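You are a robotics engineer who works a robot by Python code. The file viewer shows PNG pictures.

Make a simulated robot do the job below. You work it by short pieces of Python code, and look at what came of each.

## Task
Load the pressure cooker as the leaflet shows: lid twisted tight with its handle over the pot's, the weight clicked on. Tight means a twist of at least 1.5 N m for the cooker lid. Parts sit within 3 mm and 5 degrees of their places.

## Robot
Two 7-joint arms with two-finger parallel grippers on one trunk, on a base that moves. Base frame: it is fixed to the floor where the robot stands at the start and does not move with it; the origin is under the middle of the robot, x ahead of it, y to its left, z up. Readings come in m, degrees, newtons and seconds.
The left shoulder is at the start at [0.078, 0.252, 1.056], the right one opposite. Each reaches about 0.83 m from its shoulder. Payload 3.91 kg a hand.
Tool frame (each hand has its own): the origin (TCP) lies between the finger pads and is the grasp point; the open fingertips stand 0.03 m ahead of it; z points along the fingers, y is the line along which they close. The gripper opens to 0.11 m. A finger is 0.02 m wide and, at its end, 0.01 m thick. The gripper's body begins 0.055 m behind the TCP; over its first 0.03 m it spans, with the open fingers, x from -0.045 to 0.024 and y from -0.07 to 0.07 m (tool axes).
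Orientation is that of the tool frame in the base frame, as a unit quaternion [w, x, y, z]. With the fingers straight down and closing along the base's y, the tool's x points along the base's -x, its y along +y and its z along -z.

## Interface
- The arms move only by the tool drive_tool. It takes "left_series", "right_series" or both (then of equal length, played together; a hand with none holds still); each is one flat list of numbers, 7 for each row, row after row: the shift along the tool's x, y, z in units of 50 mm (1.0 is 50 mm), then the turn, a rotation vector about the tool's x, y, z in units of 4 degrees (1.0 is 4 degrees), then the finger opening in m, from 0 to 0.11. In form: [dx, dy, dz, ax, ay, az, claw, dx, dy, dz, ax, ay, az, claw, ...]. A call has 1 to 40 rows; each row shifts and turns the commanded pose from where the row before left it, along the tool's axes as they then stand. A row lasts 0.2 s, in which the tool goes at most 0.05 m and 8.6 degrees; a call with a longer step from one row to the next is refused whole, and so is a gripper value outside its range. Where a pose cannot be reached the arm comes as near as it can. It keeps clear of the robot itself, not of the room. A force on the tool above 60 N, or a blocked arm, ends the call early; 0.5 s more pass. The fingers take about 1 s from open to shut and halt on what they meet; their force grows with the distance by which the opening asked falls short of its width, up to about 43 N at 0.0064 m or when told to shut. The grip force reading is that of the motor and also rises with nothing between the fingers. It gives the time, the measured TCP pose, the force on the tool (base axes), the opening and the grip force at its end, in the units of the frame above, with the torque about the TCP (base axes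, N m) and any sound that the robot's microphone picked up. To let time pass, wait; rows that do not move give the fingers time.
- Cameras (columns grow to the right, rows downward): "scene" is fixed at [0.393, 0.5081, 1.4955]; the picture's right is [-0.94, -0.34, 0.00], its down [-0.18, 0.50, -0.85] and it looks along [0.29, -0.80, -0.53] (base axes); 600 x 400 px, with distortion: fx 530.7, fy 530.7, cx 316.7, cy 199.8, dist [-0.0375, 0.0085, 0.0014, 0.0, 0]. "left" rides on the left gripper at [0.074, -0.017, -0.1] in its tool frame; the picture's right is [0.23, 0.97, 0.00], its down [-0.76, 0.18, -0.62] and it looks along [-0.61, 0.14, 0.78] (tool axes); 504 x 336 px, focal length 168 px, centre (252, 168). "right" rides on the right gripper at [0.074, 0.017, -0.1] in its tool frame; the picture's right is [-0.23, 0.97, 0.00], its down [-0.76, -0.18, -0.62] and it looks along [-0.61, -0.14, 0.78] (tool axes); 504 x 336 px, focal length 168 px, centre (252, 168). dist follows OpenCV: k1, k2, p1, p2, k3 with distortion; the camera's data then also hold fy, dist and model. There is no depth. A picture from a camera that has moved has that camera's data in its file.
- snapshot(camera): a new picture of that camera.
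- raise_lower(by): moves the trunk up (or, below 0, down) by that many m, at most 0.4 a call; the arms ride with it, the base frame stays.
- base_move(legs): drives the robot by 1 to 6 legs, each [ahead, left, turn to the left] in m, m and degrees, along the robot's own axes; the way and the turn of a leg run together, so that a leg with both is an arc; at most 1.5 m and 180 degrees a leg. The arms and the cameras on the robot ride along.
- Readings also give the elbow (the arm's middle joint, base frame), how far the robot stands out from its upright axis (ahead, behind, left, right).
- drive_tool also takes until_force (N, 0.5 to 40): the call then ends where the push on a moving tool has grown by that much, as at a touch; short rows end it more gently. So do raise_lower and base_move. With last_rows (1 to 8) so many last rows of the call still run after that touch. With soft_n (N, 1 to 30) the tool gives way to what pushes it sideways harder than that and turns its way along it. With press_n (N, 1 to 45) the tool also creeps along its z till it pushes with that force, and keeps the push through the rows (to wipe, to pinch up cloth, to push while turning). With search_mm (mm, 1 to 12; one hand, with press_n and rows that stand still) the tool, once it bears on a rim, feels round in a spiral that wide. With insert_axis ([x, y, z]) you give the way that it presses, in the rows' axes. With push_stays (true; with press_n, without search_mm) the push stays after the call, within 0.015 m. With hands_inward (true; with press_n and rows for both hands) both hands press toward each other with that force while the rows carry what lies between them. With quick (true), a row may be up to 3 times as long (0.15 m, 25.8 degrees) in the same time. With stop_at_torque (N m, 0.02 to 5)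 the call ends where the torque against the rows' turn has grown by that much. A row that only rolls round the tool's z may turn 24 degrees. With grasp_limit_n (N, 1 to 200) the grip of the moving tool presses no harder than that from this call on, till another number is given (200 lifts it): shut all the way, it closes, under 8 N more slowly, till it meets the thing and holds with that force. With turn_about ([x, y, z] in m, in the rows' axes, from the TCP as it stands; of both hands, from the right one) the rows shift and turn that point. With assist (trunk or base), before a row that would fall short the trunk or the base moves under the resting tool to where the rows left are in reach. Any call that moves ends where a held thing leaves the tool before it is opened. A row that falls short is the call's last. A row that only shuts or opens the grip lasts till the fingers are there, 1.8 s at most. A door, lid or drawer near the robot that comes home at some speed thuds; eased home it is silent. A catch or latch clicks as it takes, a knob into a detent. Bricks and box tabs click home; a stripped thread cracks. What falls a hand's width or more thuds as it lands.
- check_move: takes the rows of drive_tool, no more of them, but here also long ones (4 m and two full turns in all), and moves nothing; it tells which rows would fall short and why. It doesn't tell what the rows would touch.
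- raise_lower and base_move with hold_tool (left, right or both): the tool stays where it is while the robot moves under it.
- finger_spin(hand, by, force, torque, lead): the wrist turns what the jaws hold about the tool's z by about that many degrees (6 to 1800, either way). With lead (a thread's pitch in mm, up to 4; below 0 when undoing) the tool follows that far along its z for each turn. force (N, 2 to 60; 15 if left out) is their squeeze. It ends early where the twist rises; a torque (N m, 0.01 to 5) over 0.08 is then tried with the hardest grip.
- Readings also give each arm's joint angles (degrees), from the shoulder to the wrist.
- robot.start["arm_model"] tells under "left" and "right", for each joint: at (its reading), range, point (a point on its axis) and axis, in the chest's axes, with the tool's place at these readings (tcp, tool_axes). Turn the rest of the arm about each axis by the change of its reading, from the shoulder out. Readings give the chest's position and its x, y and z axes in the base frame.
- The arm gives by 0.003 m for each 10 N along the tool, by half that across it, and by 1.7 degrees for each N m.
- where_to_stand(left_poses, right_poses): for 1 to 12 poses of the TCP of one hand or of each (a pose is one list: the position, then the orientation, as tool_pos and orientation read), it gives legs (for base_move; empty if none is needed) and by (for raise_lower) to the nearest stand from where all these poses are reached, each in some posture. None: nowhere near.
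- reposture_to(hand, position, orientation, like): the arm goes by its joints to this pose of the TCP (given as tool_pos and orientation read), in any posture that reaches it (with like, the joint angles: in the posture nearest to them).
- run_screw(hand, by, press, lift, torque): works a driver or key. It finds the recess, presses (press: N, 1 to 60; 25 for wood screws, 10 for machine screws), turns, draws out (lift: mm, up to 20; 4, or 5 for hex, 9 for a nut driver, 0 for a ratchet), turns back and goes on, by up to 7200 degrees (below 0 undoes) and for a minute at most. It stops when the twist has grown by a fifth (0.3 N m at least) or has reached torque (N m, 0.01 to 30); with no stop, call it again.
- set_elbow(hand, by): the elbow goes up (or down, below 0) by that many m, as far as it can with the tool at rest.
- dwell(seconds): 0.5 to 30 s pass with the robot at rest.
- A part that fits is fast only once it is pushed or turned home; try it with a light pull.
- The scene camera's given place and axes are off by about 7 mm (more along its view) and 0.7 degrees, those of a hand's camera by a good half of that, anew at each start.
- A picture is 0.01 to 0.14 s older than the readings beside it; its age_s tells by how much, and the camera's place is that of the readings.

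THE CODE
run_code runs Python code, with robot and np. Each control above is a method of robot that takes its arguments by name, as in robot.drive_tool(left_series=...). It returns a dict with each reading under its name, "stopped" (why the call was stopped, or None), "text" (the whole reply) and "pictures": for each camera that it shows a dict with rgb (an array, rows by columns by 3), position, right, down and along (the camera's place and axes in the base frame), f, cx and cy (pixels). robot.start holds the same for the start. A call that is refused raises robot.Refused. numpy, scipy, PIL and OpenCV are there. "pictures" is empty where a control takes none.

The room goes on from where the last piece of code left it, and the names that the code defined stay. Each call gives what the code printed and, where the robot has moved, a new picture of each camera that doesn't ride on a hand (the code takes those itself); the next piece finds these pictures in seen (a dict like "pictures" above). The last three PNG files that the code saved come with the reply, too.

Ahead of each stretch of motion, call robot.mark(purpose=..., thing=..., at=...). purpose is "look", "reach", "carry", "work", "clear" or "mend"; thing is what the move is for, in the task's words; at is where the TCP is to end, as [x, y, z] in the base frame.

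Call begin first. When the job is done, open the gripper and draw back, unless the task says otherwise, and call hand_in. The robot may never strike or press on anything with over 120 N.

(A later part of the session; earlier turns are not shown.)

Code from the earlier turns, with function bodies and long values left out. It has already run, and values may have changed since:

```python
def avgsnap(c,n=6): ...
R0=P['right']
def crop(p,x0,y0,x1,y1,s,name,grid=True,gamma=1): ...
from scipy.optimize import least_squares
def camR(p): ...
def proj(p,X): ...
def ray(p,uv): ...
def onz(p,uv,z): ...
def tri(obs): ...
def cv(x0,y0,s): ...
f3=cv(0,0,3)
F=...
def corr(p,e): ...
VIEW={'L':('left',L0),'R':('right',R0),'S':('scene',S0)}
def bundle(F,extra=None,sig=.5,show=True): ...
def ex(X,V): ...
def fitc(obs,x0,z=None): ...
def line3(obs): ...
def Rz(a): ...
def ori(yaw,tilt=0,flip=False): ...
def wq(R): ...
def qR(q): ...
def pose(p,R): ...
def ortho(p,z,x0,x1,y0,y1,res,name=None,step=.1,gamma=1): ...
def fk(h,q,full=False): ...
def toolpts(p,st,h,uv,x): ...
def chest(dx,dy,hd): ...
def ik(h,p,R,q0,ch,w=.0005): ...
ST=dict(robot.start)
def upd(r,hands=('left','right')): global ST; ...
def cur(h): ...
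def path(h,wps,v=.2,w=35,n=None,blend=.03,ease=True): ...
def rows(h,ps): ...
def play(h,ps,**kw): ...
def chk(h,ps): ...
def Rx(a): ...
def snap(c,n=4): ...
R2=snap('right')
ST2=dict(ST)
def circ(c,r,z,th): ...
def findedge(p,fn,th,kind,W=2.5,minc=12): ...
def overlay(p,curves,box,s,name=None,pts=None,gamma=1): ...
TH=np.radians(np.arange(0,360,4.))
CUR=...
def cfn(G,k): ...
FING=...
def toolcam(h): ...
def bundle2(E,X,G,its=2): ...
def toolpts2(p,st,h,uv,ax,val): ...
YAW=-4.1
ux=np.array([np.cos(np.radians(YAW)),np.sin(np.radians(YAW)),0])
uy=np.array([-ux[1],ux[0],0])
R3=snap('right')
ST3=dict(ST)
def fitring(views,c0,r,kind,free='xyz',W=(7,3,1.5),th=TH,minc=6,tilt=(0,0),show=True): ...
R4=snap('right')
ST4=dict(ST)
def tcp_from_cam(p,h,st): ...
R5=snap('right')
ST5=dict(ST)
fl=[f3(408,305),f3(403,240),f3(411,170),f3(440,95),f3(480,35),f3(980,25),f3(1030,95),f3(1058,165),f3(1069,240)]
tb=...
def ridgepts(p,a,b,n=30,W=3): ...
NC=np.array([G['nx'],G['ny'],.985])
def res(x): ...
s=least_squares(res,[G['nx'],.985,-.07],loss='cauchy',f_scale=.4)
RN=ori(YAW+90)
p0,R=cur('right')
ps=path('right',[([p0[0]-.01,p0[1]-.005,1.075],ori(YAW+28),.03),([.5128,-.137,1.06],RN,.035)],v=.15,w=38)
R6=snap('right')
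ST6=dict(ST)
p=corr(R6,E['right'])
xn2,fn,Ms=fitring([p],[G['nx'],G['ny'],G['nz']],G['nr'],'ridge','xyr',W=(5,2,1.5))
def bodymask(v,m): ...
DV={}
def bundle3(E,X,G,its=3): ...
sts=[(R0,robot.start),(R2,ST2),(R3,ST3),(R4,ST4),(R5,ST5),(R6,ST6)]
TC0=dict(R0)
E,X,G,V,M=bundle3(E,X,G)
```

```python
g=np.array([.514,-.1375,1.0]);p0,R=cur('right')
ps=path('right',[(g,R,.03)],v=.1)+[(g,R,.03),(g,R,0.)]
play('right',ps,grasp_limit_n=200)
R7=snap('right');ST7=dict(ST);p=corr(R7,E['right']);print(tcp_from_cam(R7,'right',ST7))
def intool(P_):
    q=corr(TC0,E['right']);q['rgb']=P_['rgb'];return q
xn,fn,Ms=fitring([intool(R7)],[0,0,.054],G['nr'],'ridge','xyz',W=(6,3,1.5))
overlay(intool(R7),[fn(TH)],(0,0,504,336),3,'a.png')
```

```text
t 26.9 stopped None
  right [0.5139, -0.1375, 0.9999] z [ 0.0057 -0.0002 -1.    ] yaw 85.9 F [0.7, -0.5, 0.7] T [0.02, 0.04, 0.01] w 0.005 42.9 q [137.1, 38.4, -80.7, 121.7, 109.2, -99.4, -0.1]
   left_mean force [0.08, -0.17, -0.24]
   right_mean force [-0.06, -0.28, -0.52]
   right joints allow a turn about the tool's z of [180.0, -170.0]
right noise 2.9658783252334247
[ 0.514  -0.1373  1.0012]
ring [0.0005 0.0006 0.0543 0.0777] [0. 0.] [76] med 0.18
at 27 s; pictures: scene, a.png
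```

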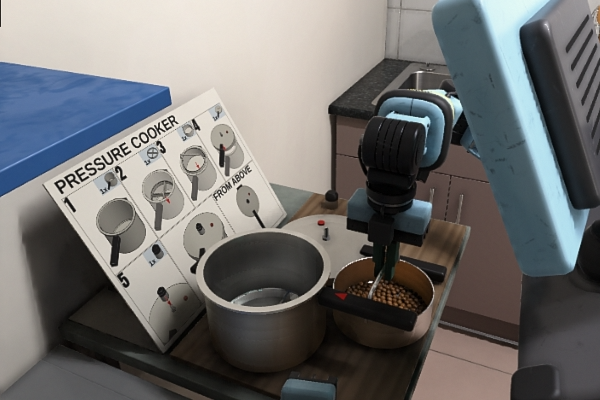

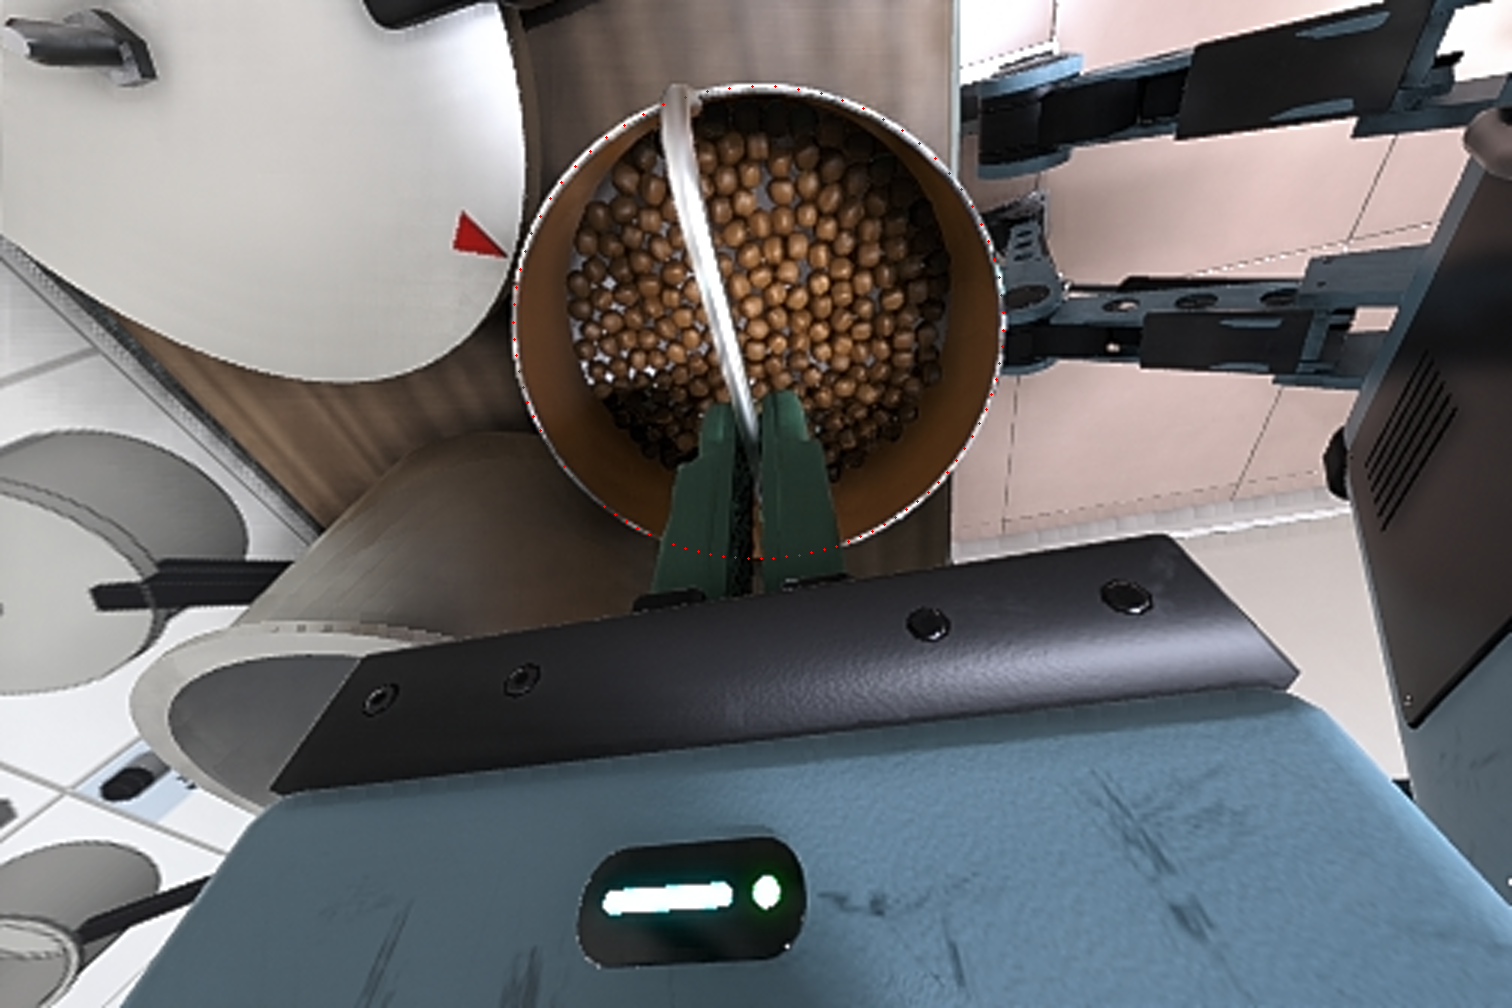

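```python
PC=np.array([G['px'],G['py'],0]);p0,R=cur('right')
ps=path('right',[(p0+[-.003,-.005,.04],R,0),(p0+[-.003,-.005,.15],R,0),(PC+[-.0005,0,1.148],R,0)],v=.14,blend=.02)
t=robot.check_move(right_series=rows('right',ps))['text'];print(t)
if 'every row' in t:
    robot.mark(purpose='carry',thing='inner pan',at=(PC+[0,0,1.023]).tolist())
    play('right',ps+[ps[-1]]*2)
    R8=snap('right');ST8=dict(ST);L8=snap('left');S8=snap('scene');print(tcp_from_cam(R8,'right',ST8))
    xn,fn,Ms=fitring([intool(R8)],[0,0,.054],G['nr'],'ridge','xyz',W=(6,3,1.5))
    overlay(intool(R8),[fn(TH)],(0,0,504,336),3,'a.png');crop(L8,60,0,330,220,5,'b.png',False,.7)
```

```text
every row is in reach
t 30.5 stopped None
  right [0.6737, -0.044, 1.1476] z [ 0.0056 -0.003  -1.    ] yaw 86.0 F [0.7, -1.3, -3.7] T [-0.03, -0.02, -0.05] w 0.005 43.0 q [150.2, 6.4, -84.2, 56.5, 108.9, -111.8, -30.8]
   left_mean force [0.01, 0.15, -0.19]
   right_mean force [0.48, 0.32, -2.78]
   right joints allow a turn about the tool's z of [210.0, -140.0]
right noise 5.610712741206143
left noise 4.563153558621243
scene noise 1.0836611576203643
[ 0.6723 -0.0448  1.1467]
ring [0.0005 0.0004 0.0539 0.0777] [0. 0.] [75] med 0.13
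at 30 s; pictures: scene, a.png, b.png
```

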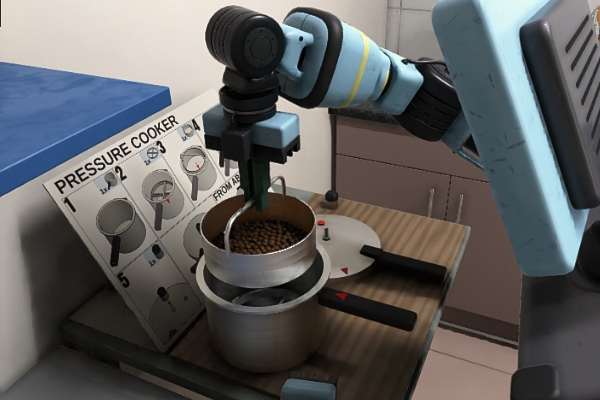

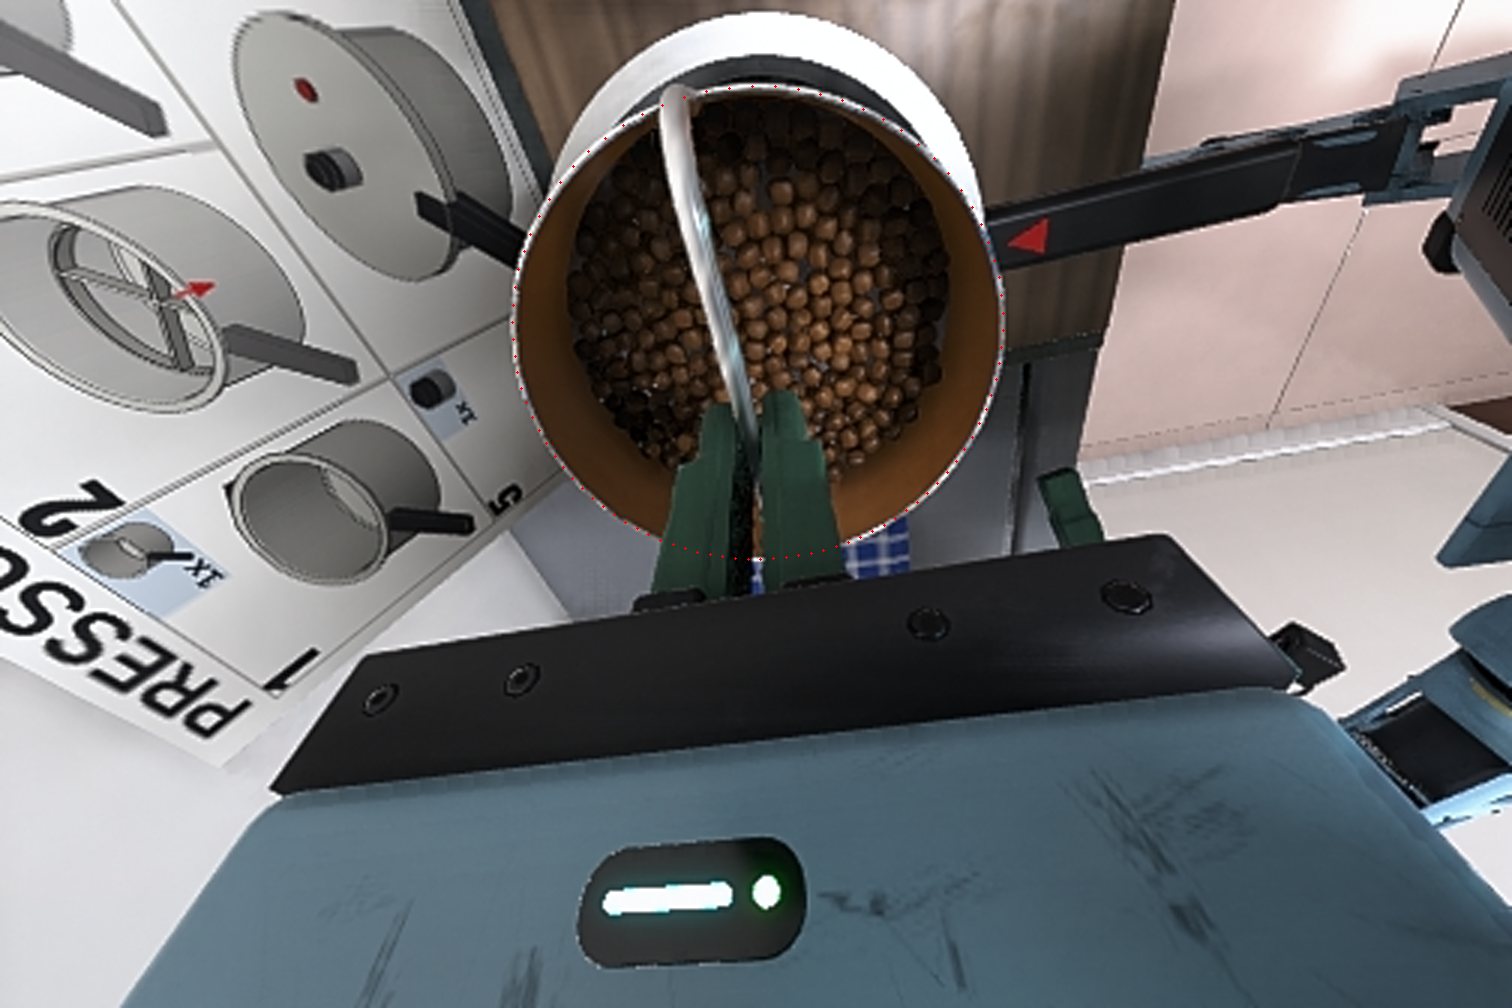

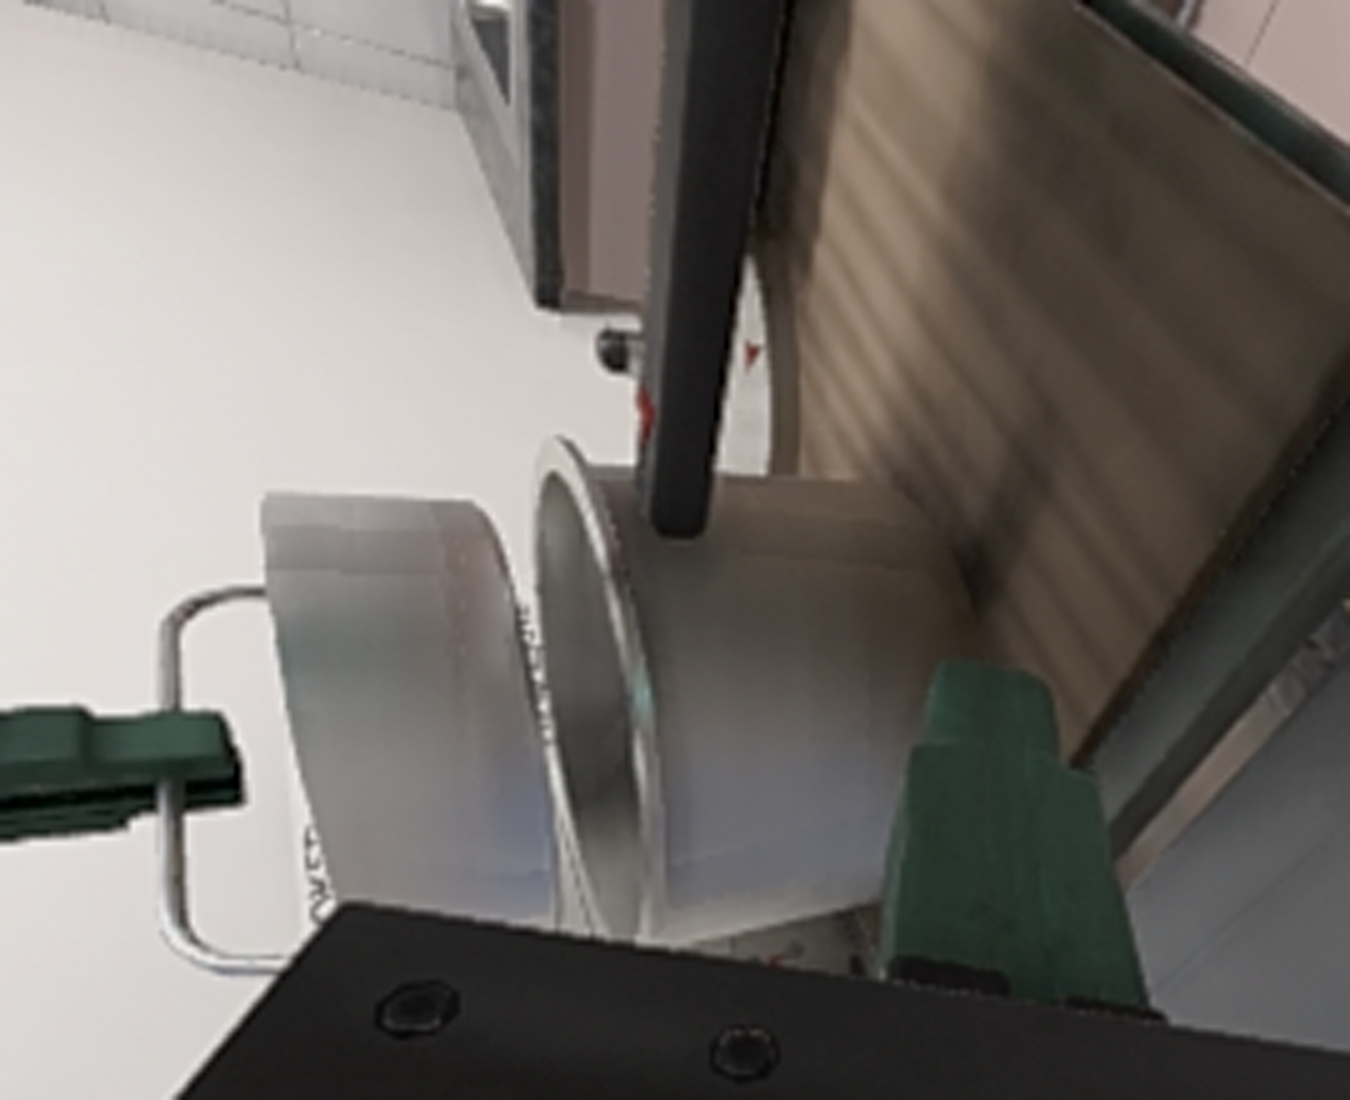

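```python
p=corr(R8,E['right']);s=corr(S8,E['scene'])
a,_,_=fitring([p],PC+[0,0,1.093],G['nr'],'ridge','xyz',W=(4,2,1.5))
b,_,_=fitring([p],PC+[0,0,G['pz']],G['pro'],0,'xy',W=(4,2,1.5),th=np.radians(np.arange(185,335,3.)))
print('arrow',onz(p,f3(1007,245),X['arrow_tip'][2]),X['arrow_tip'])
c,_,_=fitring([s],PC+[0,0,a[2]],G['nr'],'ridge','xy',W=(3,1.5))
d,_,_=fitring([s],PC+[0,0,G['pz']],G['pri'],0,'xy',W=(2,1.5),th=np.radians(np.arange(30,200,3.)))
```

```text
ring [ 0.6723 -0.0461  1.0927  0.0777] [0. 0.] [75] med 0.11
ring [ 0.67   -0.0472  1.0154  0.0965] [0. 0.] [42] med 0.11
arrow [[ 0.5601 -0.0388  1.0013]] [ 0.5624 -0.0369  1.0013]
ring [ 0.675  -0.0447  1.0927  0.0777] [0. 0.] [81] med 0.21
ring [ 0.6721 -0.0452  1.0154  0.086 ] [0. 0.] [57] med 0.10
at 30 s; pictures: none, as the robot has not moved
```

```python
p0,R=cur('right');d=np.array([-.0025,-.0008,0])
play('right',path('right',[(p0+d+[0,0,-.018],R,0),(p0+d+[0,0,-.113],R,0)],v=.1,blend=.01))
def panoff():
    global R9,S9
    R9=snap('right');S9=snap('scene');p=corr(R9,E['right']);s=corr(S9,E['scene']);z=tcp_from_cam(R9,'right',ST)[2]-.054
    a,fa,_=fitring([p],PC+[0,0,z],G['nr'],'ridge','xyz',W=(3,2,1.5))
    b,fb,_=fitring([p],PC+[0,0,G['pz']],G['pri'],0,'xyz',W=(5,2,1.5),th=np.radians(np.arange(150,390,3.)))
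    c,fc,_=fitring([s],PC+[0,0,a[2]],G['nr'],'ridge','xy',W=(2,1.5),th=np.radians(np.arange(215,385,3.)),minc=3)
    print('off',a[:2]-b[:2],c[:2]-PC[:2])
    overlay(p,[fa(TH),fb(TH)],(0,0,504,336),3,'a.png');overlay(s,[fc(TH)],(180,200,350,330),7,'b.png')
panoff()
```

```text
t 32.5 stopped None
  right [0.6701, -0.0451, 1.0344] z [ 0.0056 -0.003  -1.    ] yaw 86.0 F [0.1, 0.0, -2.4] T [-0.01, 0.01, 0.02] w 0.005 42.9 q [140.2, 13.4, -86.9, 74.8, 104.5, -101.2, -22.6]
   right joints allow a turn about the tool's z of [200.0, -150.0]
right noise 2.235424309030874
scene noise 1.0831978155186464
ring [ 0.6707 -0.0459  0.9796  0.0777] [0. 0.] [75] med 0.11
ring [ 0.6712 -0.0467  1.0155  0.086 ] [0. 0.] [80] med 0.10
ring [ 0.6713 -0.0447  0.9796  0.0777] [0. 0.] [45] med 0.13
off [-0.0005  0.0008] [-0.0008  0.0006]
at 32 s; pictures: scene, a.png, b.png
```

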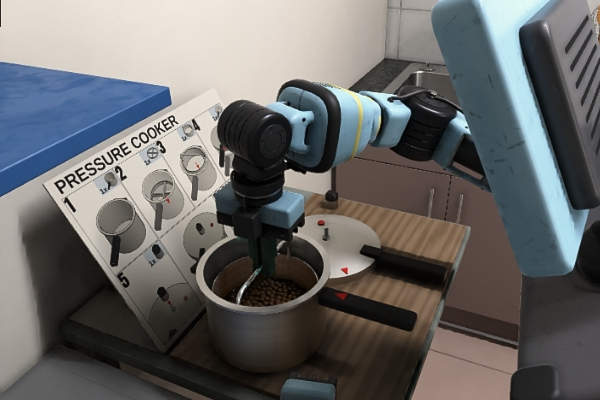

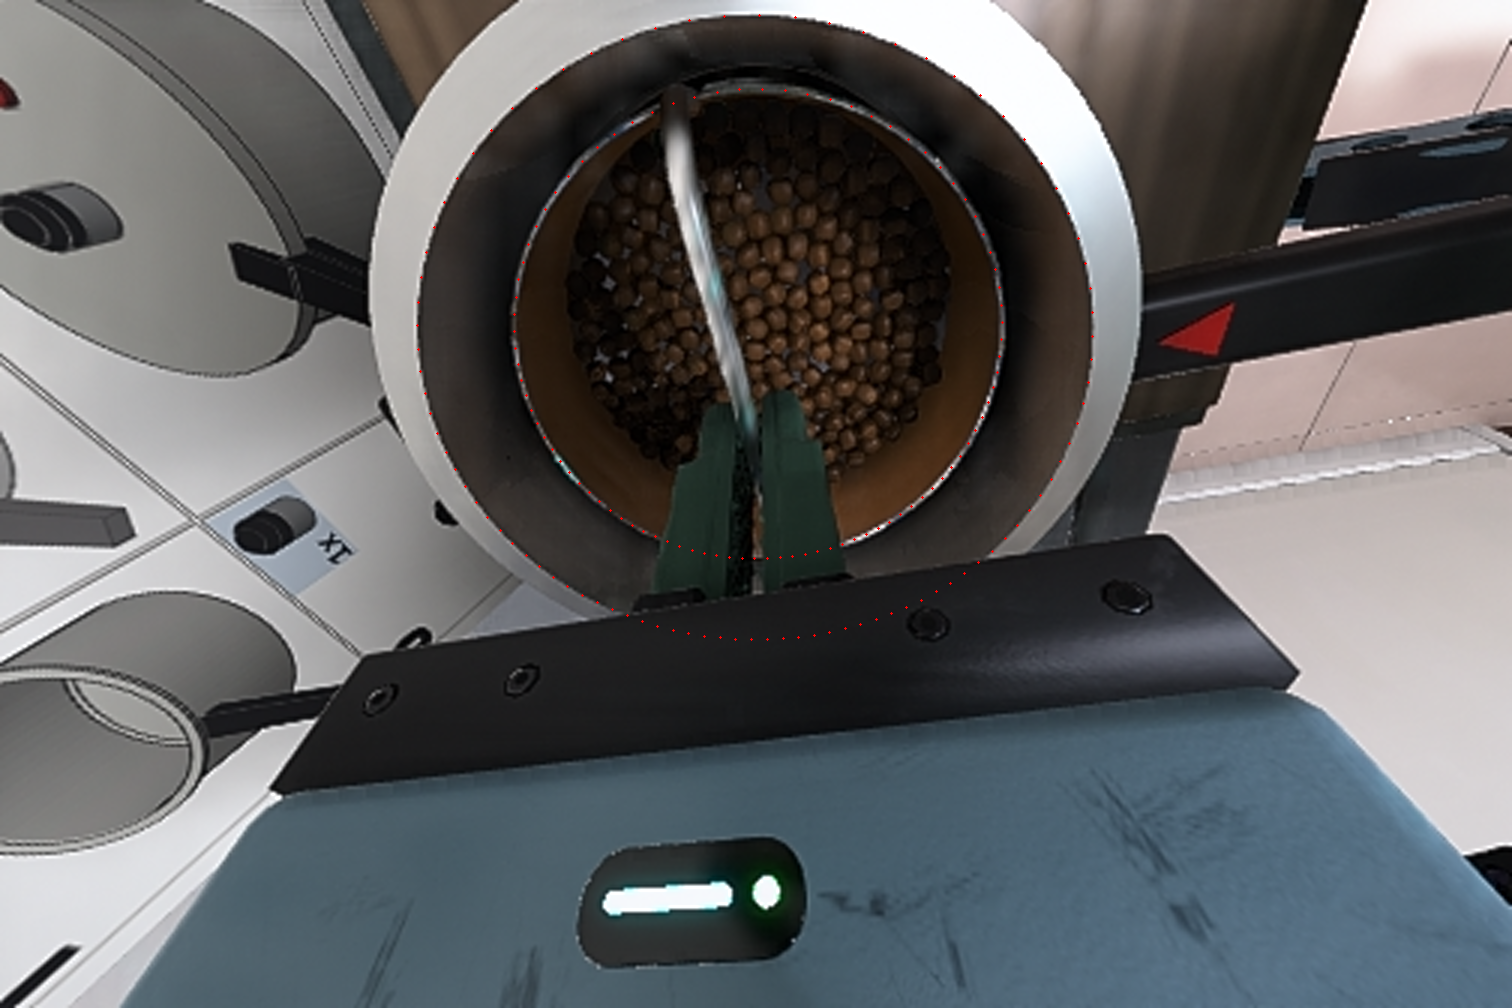

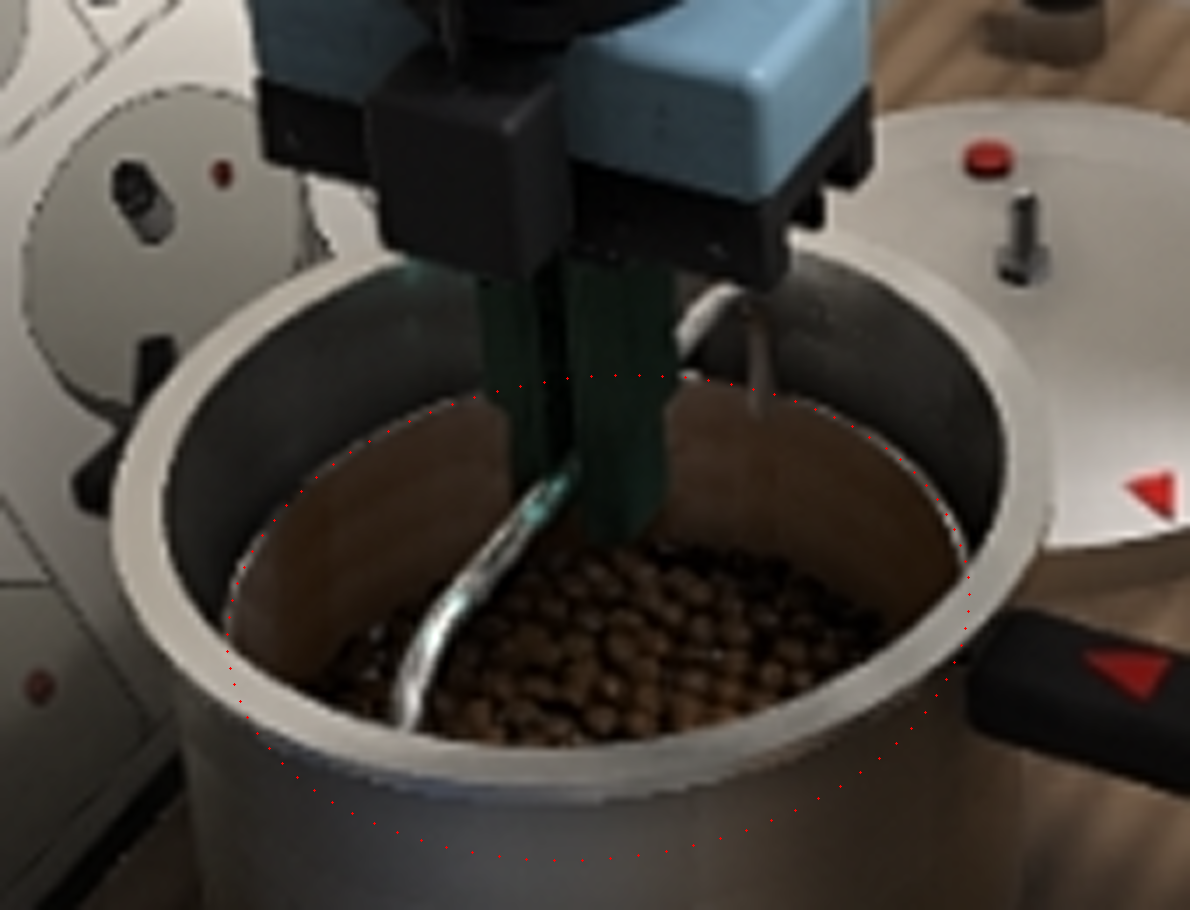

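```python
p0,R=cur('right')
r=play('right',path('right',[(p0+[.0004,-.0004,-.005],R,0),(p0+[.0004,-.0004,-.018],R,0)],n=8,ease=False,blend=.002),until_force=4)
panoff()
crop(S9,300,180,460,340,8,'c.png',True,.6)
```

```text
t 34.7 stopped stopped in row 8 (right hand): the force on the tool changed by as much as was asked; the commanded pose now lies on the row's line, as far along as the tool got
  right [0.671, -0.0452, 1.021] z [ 0.0056 -0.003  -1.    ] yaw 86.0 F [0.4, -0.3, -2.2] T [-0.01, 0.02, -0.03] w 0.005 43.2 q [139.6, 14.0, -88.3, 76.2, 104.4, -99.5, -22.3]
   right joints allow a turn about the tool's z of [200.0, -150.0]
   stopped in row 8 (right hand) the force on the tool changed by as much as was asked; the commanded pose now lies on the row's line, as far along as the tool got
right noise 1.2521625398313858
scene noise 1.0825775611024224
ring [ 0.6712 -0.0469  0.967   0.0777] [0. 0.] [76] med 0.11
ring [ 0.6719 -0.0473  1.0161  0.086 ] [0. 0.] [75] med 0.10
ring [ 0.6708 -0.0444  0.967   0.0777] [0. 0.] [44] med 0.12
off [-0.0006  0.0004] [-0.0013  0.0009]
at 35 s; pictures: scene, a.png, b.png, c.png
```

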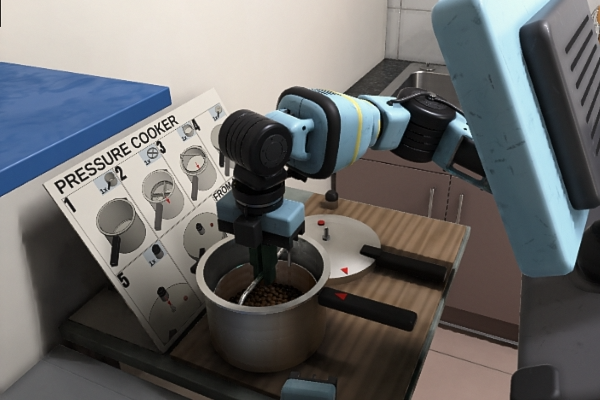

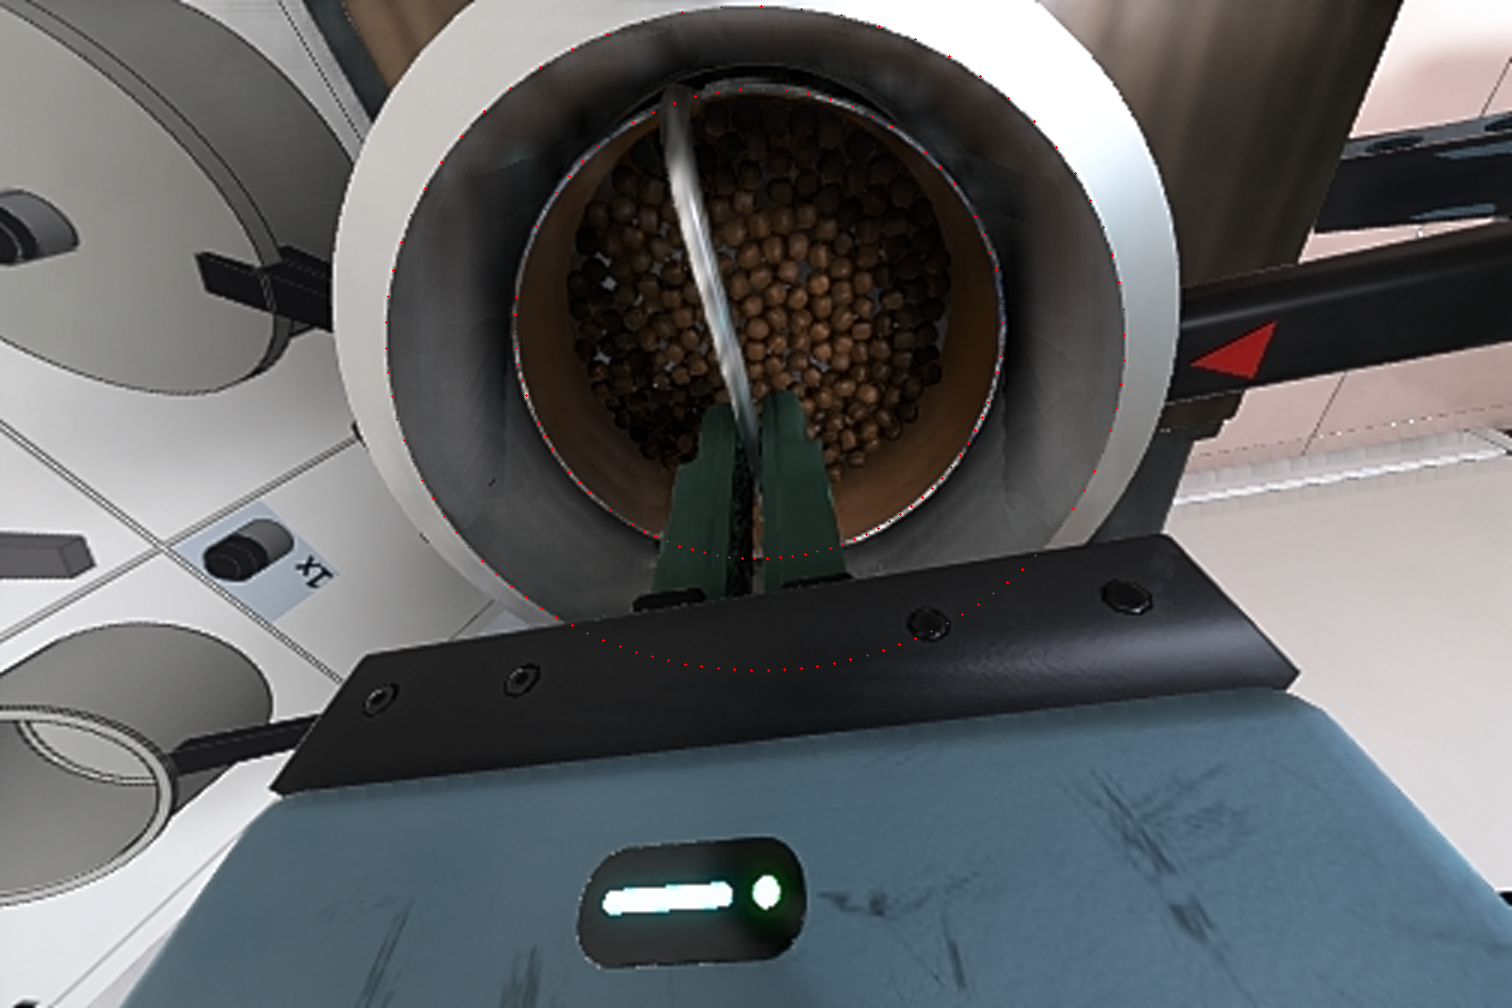

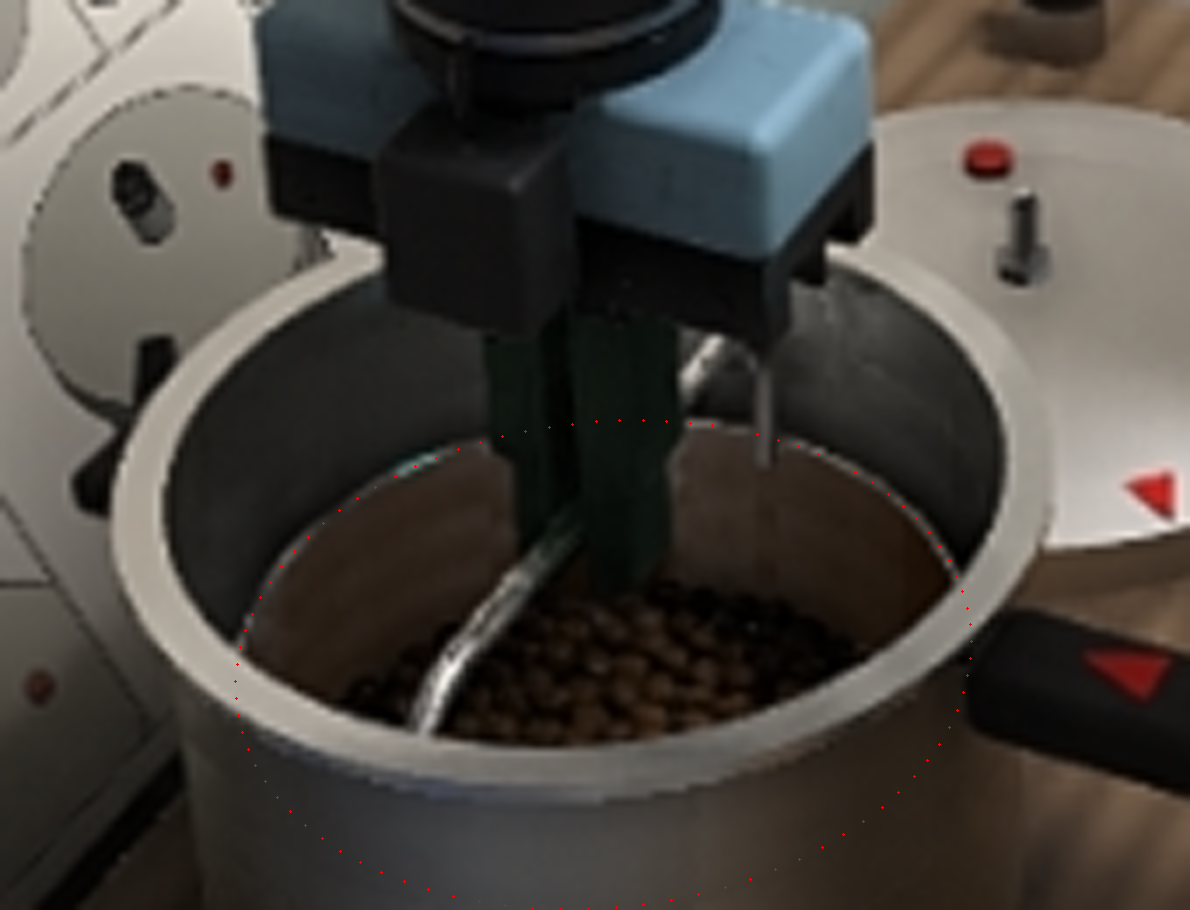

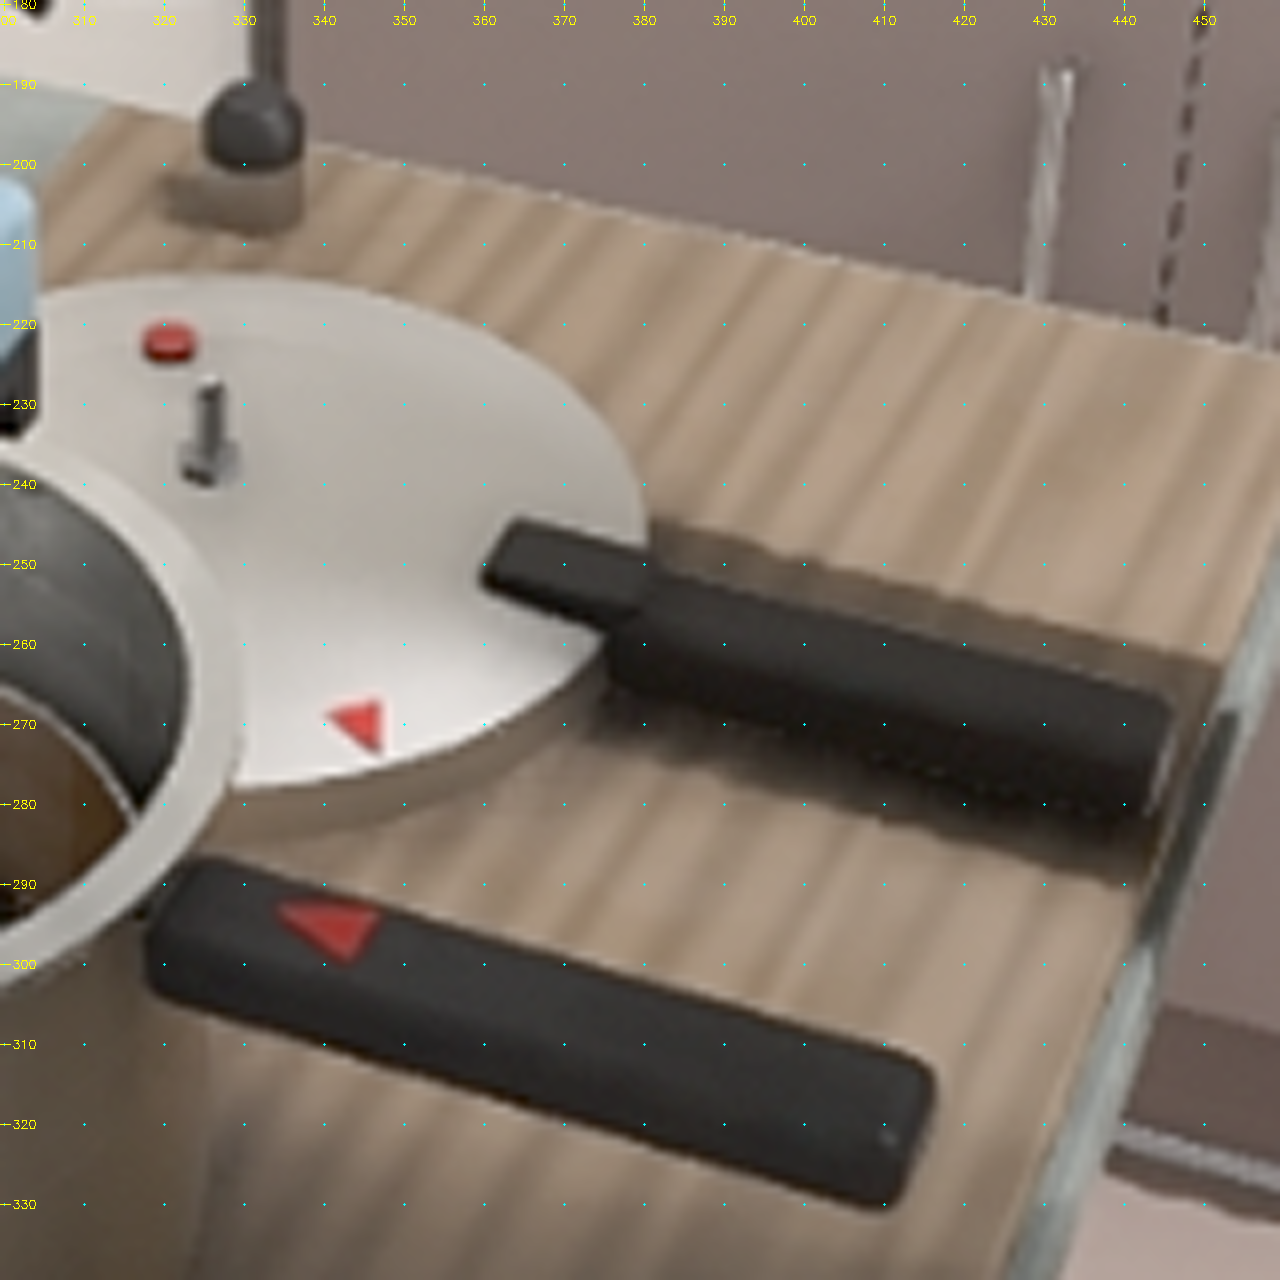

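```python
p0,R=cur('right')
robot.mark(purpose='clear',thing='inner pan',at=(p0+[0,0,.04]).tolist())
play('right',[(p0,R,.03)]+[(p0+[0,0,z],R,.03) for z in (.008,.024,.04)])
R10=snap('right');p=corr(R10,E['right'])
a,fa,_=fitring([p],PC+[0,0,.967],G['nr'],'ridge','xyz',W=(3,2,1.5),minc=3)
b,fb,_=fitring([p],PC+[0,0,G['pz']],G['pri'],0,'xyz',W=(5,2,1.5),th=np.radians(np.arange(150,390,3.)))
print('pan off',a[:3]-b[:3])
LC=np.array([G['lx'],G['ly'],0]);gl=LC-.120*ux+[0,0,.923]
if np.linalg.norm(a[:2]-b[:2])<.002:
    robot.mark(purpose='reach',thing='lid',at=gl.tolist())
    p0,R=cur('right')
    ps=path('right',[([.665,-.06,1.08],ori(YAW+80),.035),([.585,-.19,1.075],ori(YAW+35),.05),(gl+[0,0,.06],ori(YAW),.055)],v=.15,w=38,blend=.02)
    play('right',ps)
    R11=snap('right');ST11=dict(ST);S11=snap('scene');p=corr(R11,E['right']);s=corr(S11,E['scene']);print(tcp_from_cam(R11,'right',ST))
    def hbox(c,u,r0,r1,w,z0,z1):
        v=np.array([-u[1],u[0],0]);return [np.array([c[0],c[1],z])+sg*w/2*v+np.outer(np.linspace(r0,r1,25),u) for sg in(-1,1) for z in(z0,z1)]
    cs=hbox(LC,-ux,.103,.226,.026,.894,.912)+hbox(PC,-ux,.09,.226,.026,.981,1.001)+[cfn(G,'lid')(TH),circ(LC,G['lr'],.8868,TH)]
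    overlay(p,cs,(0,0,504,336),3,'a.png',gamma=.7);overlay(s,cs,(290,190,460,340),8,'b.png',gamma=.6)
    x,_,_=fitring([s,V['R1'],V['L1'],V['R4']],[G['lx'],G['ly'],G['lz']],G['lr'],0,'xyzrab',W=(1.5,1))
```

```text
t 36.2 stopped None
  right [0.6699, -0.0462, 1.0612] z [ 0.0056 -0.003  -1.    ] yaw 86.0 F [-0.1, -0.9, 0.6] T [-0.02, -0.03, 0.01] w 0.0301 0.1 q [142.4, 12.4, -85.9, 71.8, 105.9, -103.6, -23.9]
   right joints allow a turn about the tool's z of [210.0, -150.0]
right noise 2.7414219538547044
ring [ 0.6705 -0.0465  0.9666  0.0777] [0. 0.] [74] med 0.10
ring [ 0.6711 -0.0469  1.0159  0.086 ] [0. 0.] [80] med 0.10
pan off [-0.0006  0.0004 -0.0494]
t 39.4 stopped None
  right [0.5342, -0.2618, 0.9816] z [ 0.002  -0.0001 -1.    ] yaw -4.6 F [-0.3, -0.3, -0.6] T [-0.02, 0.02, 0.03] w 0.0543 0.0 q [146.5, 59.3, -95.8, 122.8, 108.1, -95.7, 68.4]
   right joints allow a turn about the tool's z of [110.0, -240.0]
right noise 1.1105105220228986
scene noise 1.082198958051198
[ 0.5348 -0.2621  0.9816]
ring [ 0.6554 -0.2707  0.9053  0.1024] [ 0.1703 -0.0421] [53, 79, 74, 58] med 0.11
at 39 s; pictures: scene, a.png, b.png
```

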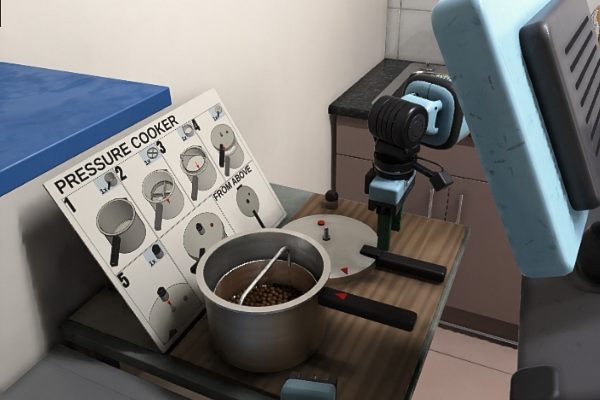

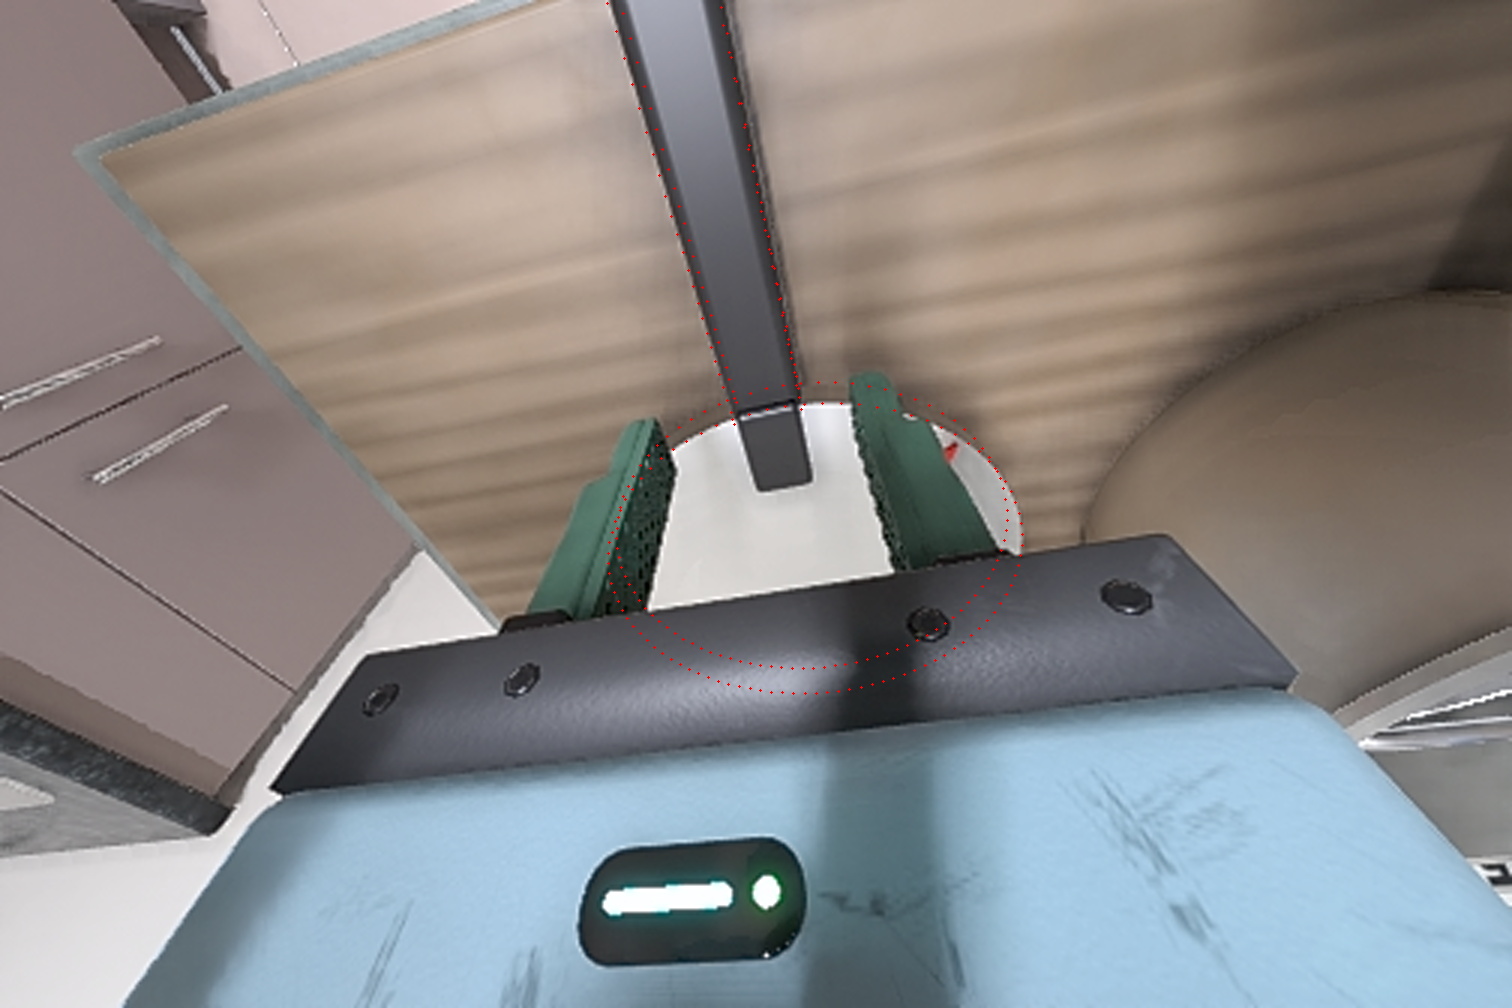

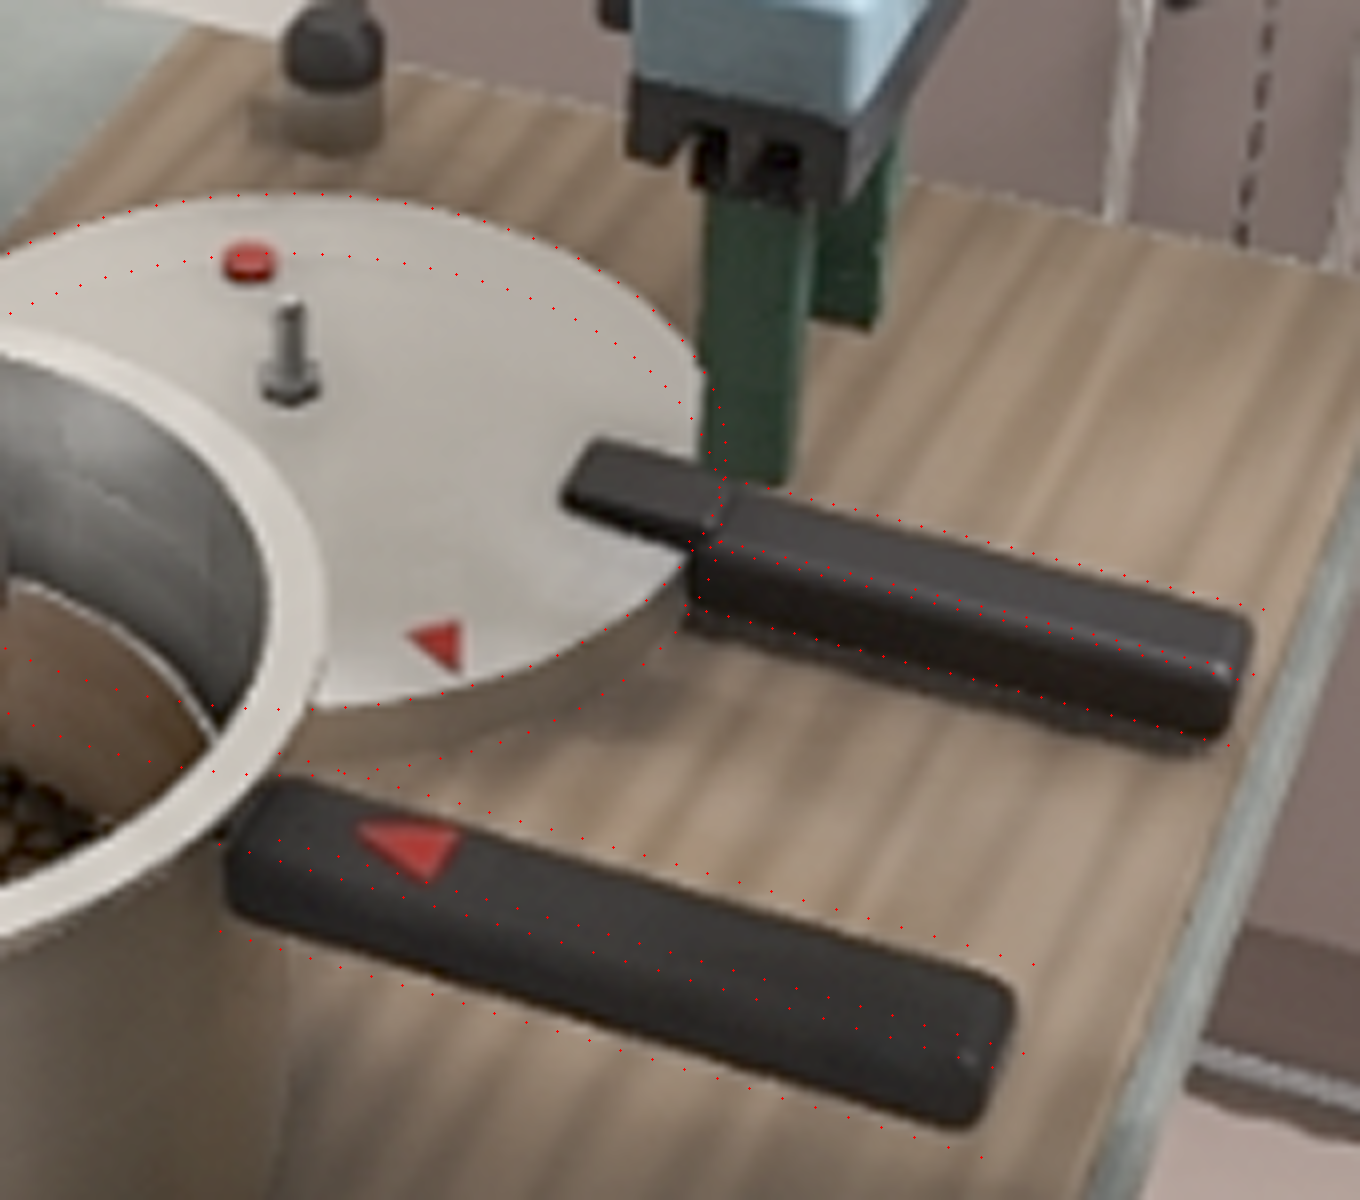

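```python
p0,R=cur('right');gl=LC-.118*ux+[-.0003,0,.924]
Rg=Rz(.25)*R
play('right',path('right',[(gl,Rg,.05)],v=.1)+[(gl,Rg,.05),(gl,Rg,0.)])
R12=snap('right');ST12=dict(ST);S12=snap('scene');p=corr(R12,E['right']);s=corr(S12,E['scene']);print(tcp_from_cam(R12,'right',ST))
x,fn,_=fitring([s],[G['lx'],G['ly'],G['lz']],G['lr'],0,'xy',W=(1.5,1))
overlay(p,[fn(TH)],(0,0,504,336),3,'a.png',gamma=.7);overlay(s,[fn(TH)],(290,190,460,340),8,'b.png',gamma=.6)
```

```text
t 41.5 stopped None
  right [0.5382, -0.2613, 0.9253] z [ 0.  0. -1.] yaw -4.0 F [-0.1, 0.3, 0.7] T [-0.03, -0.01, -0.05] w 0.0273 42.9 q [141.1, 60.0, -100.2, 125.1, 100.8, -89.5, 68.2]
   left_mean force [-0.18, -0.03, -0.14]
   right_mean force [-0.17, -0.13, 0.1]
   right joints allow a turn about the tool's z of [100.0, -240.0]
right noise 2.0360949585156933
scene noise 1.0829931173440144
[ 0.5379 -0.2622  0.9251]
ring [ 0.6556 -0.2707  0.9051  0.1025] [0. 0.] [47] med 0.15
at 42 s; pictures: scene, a.png, b.png
```

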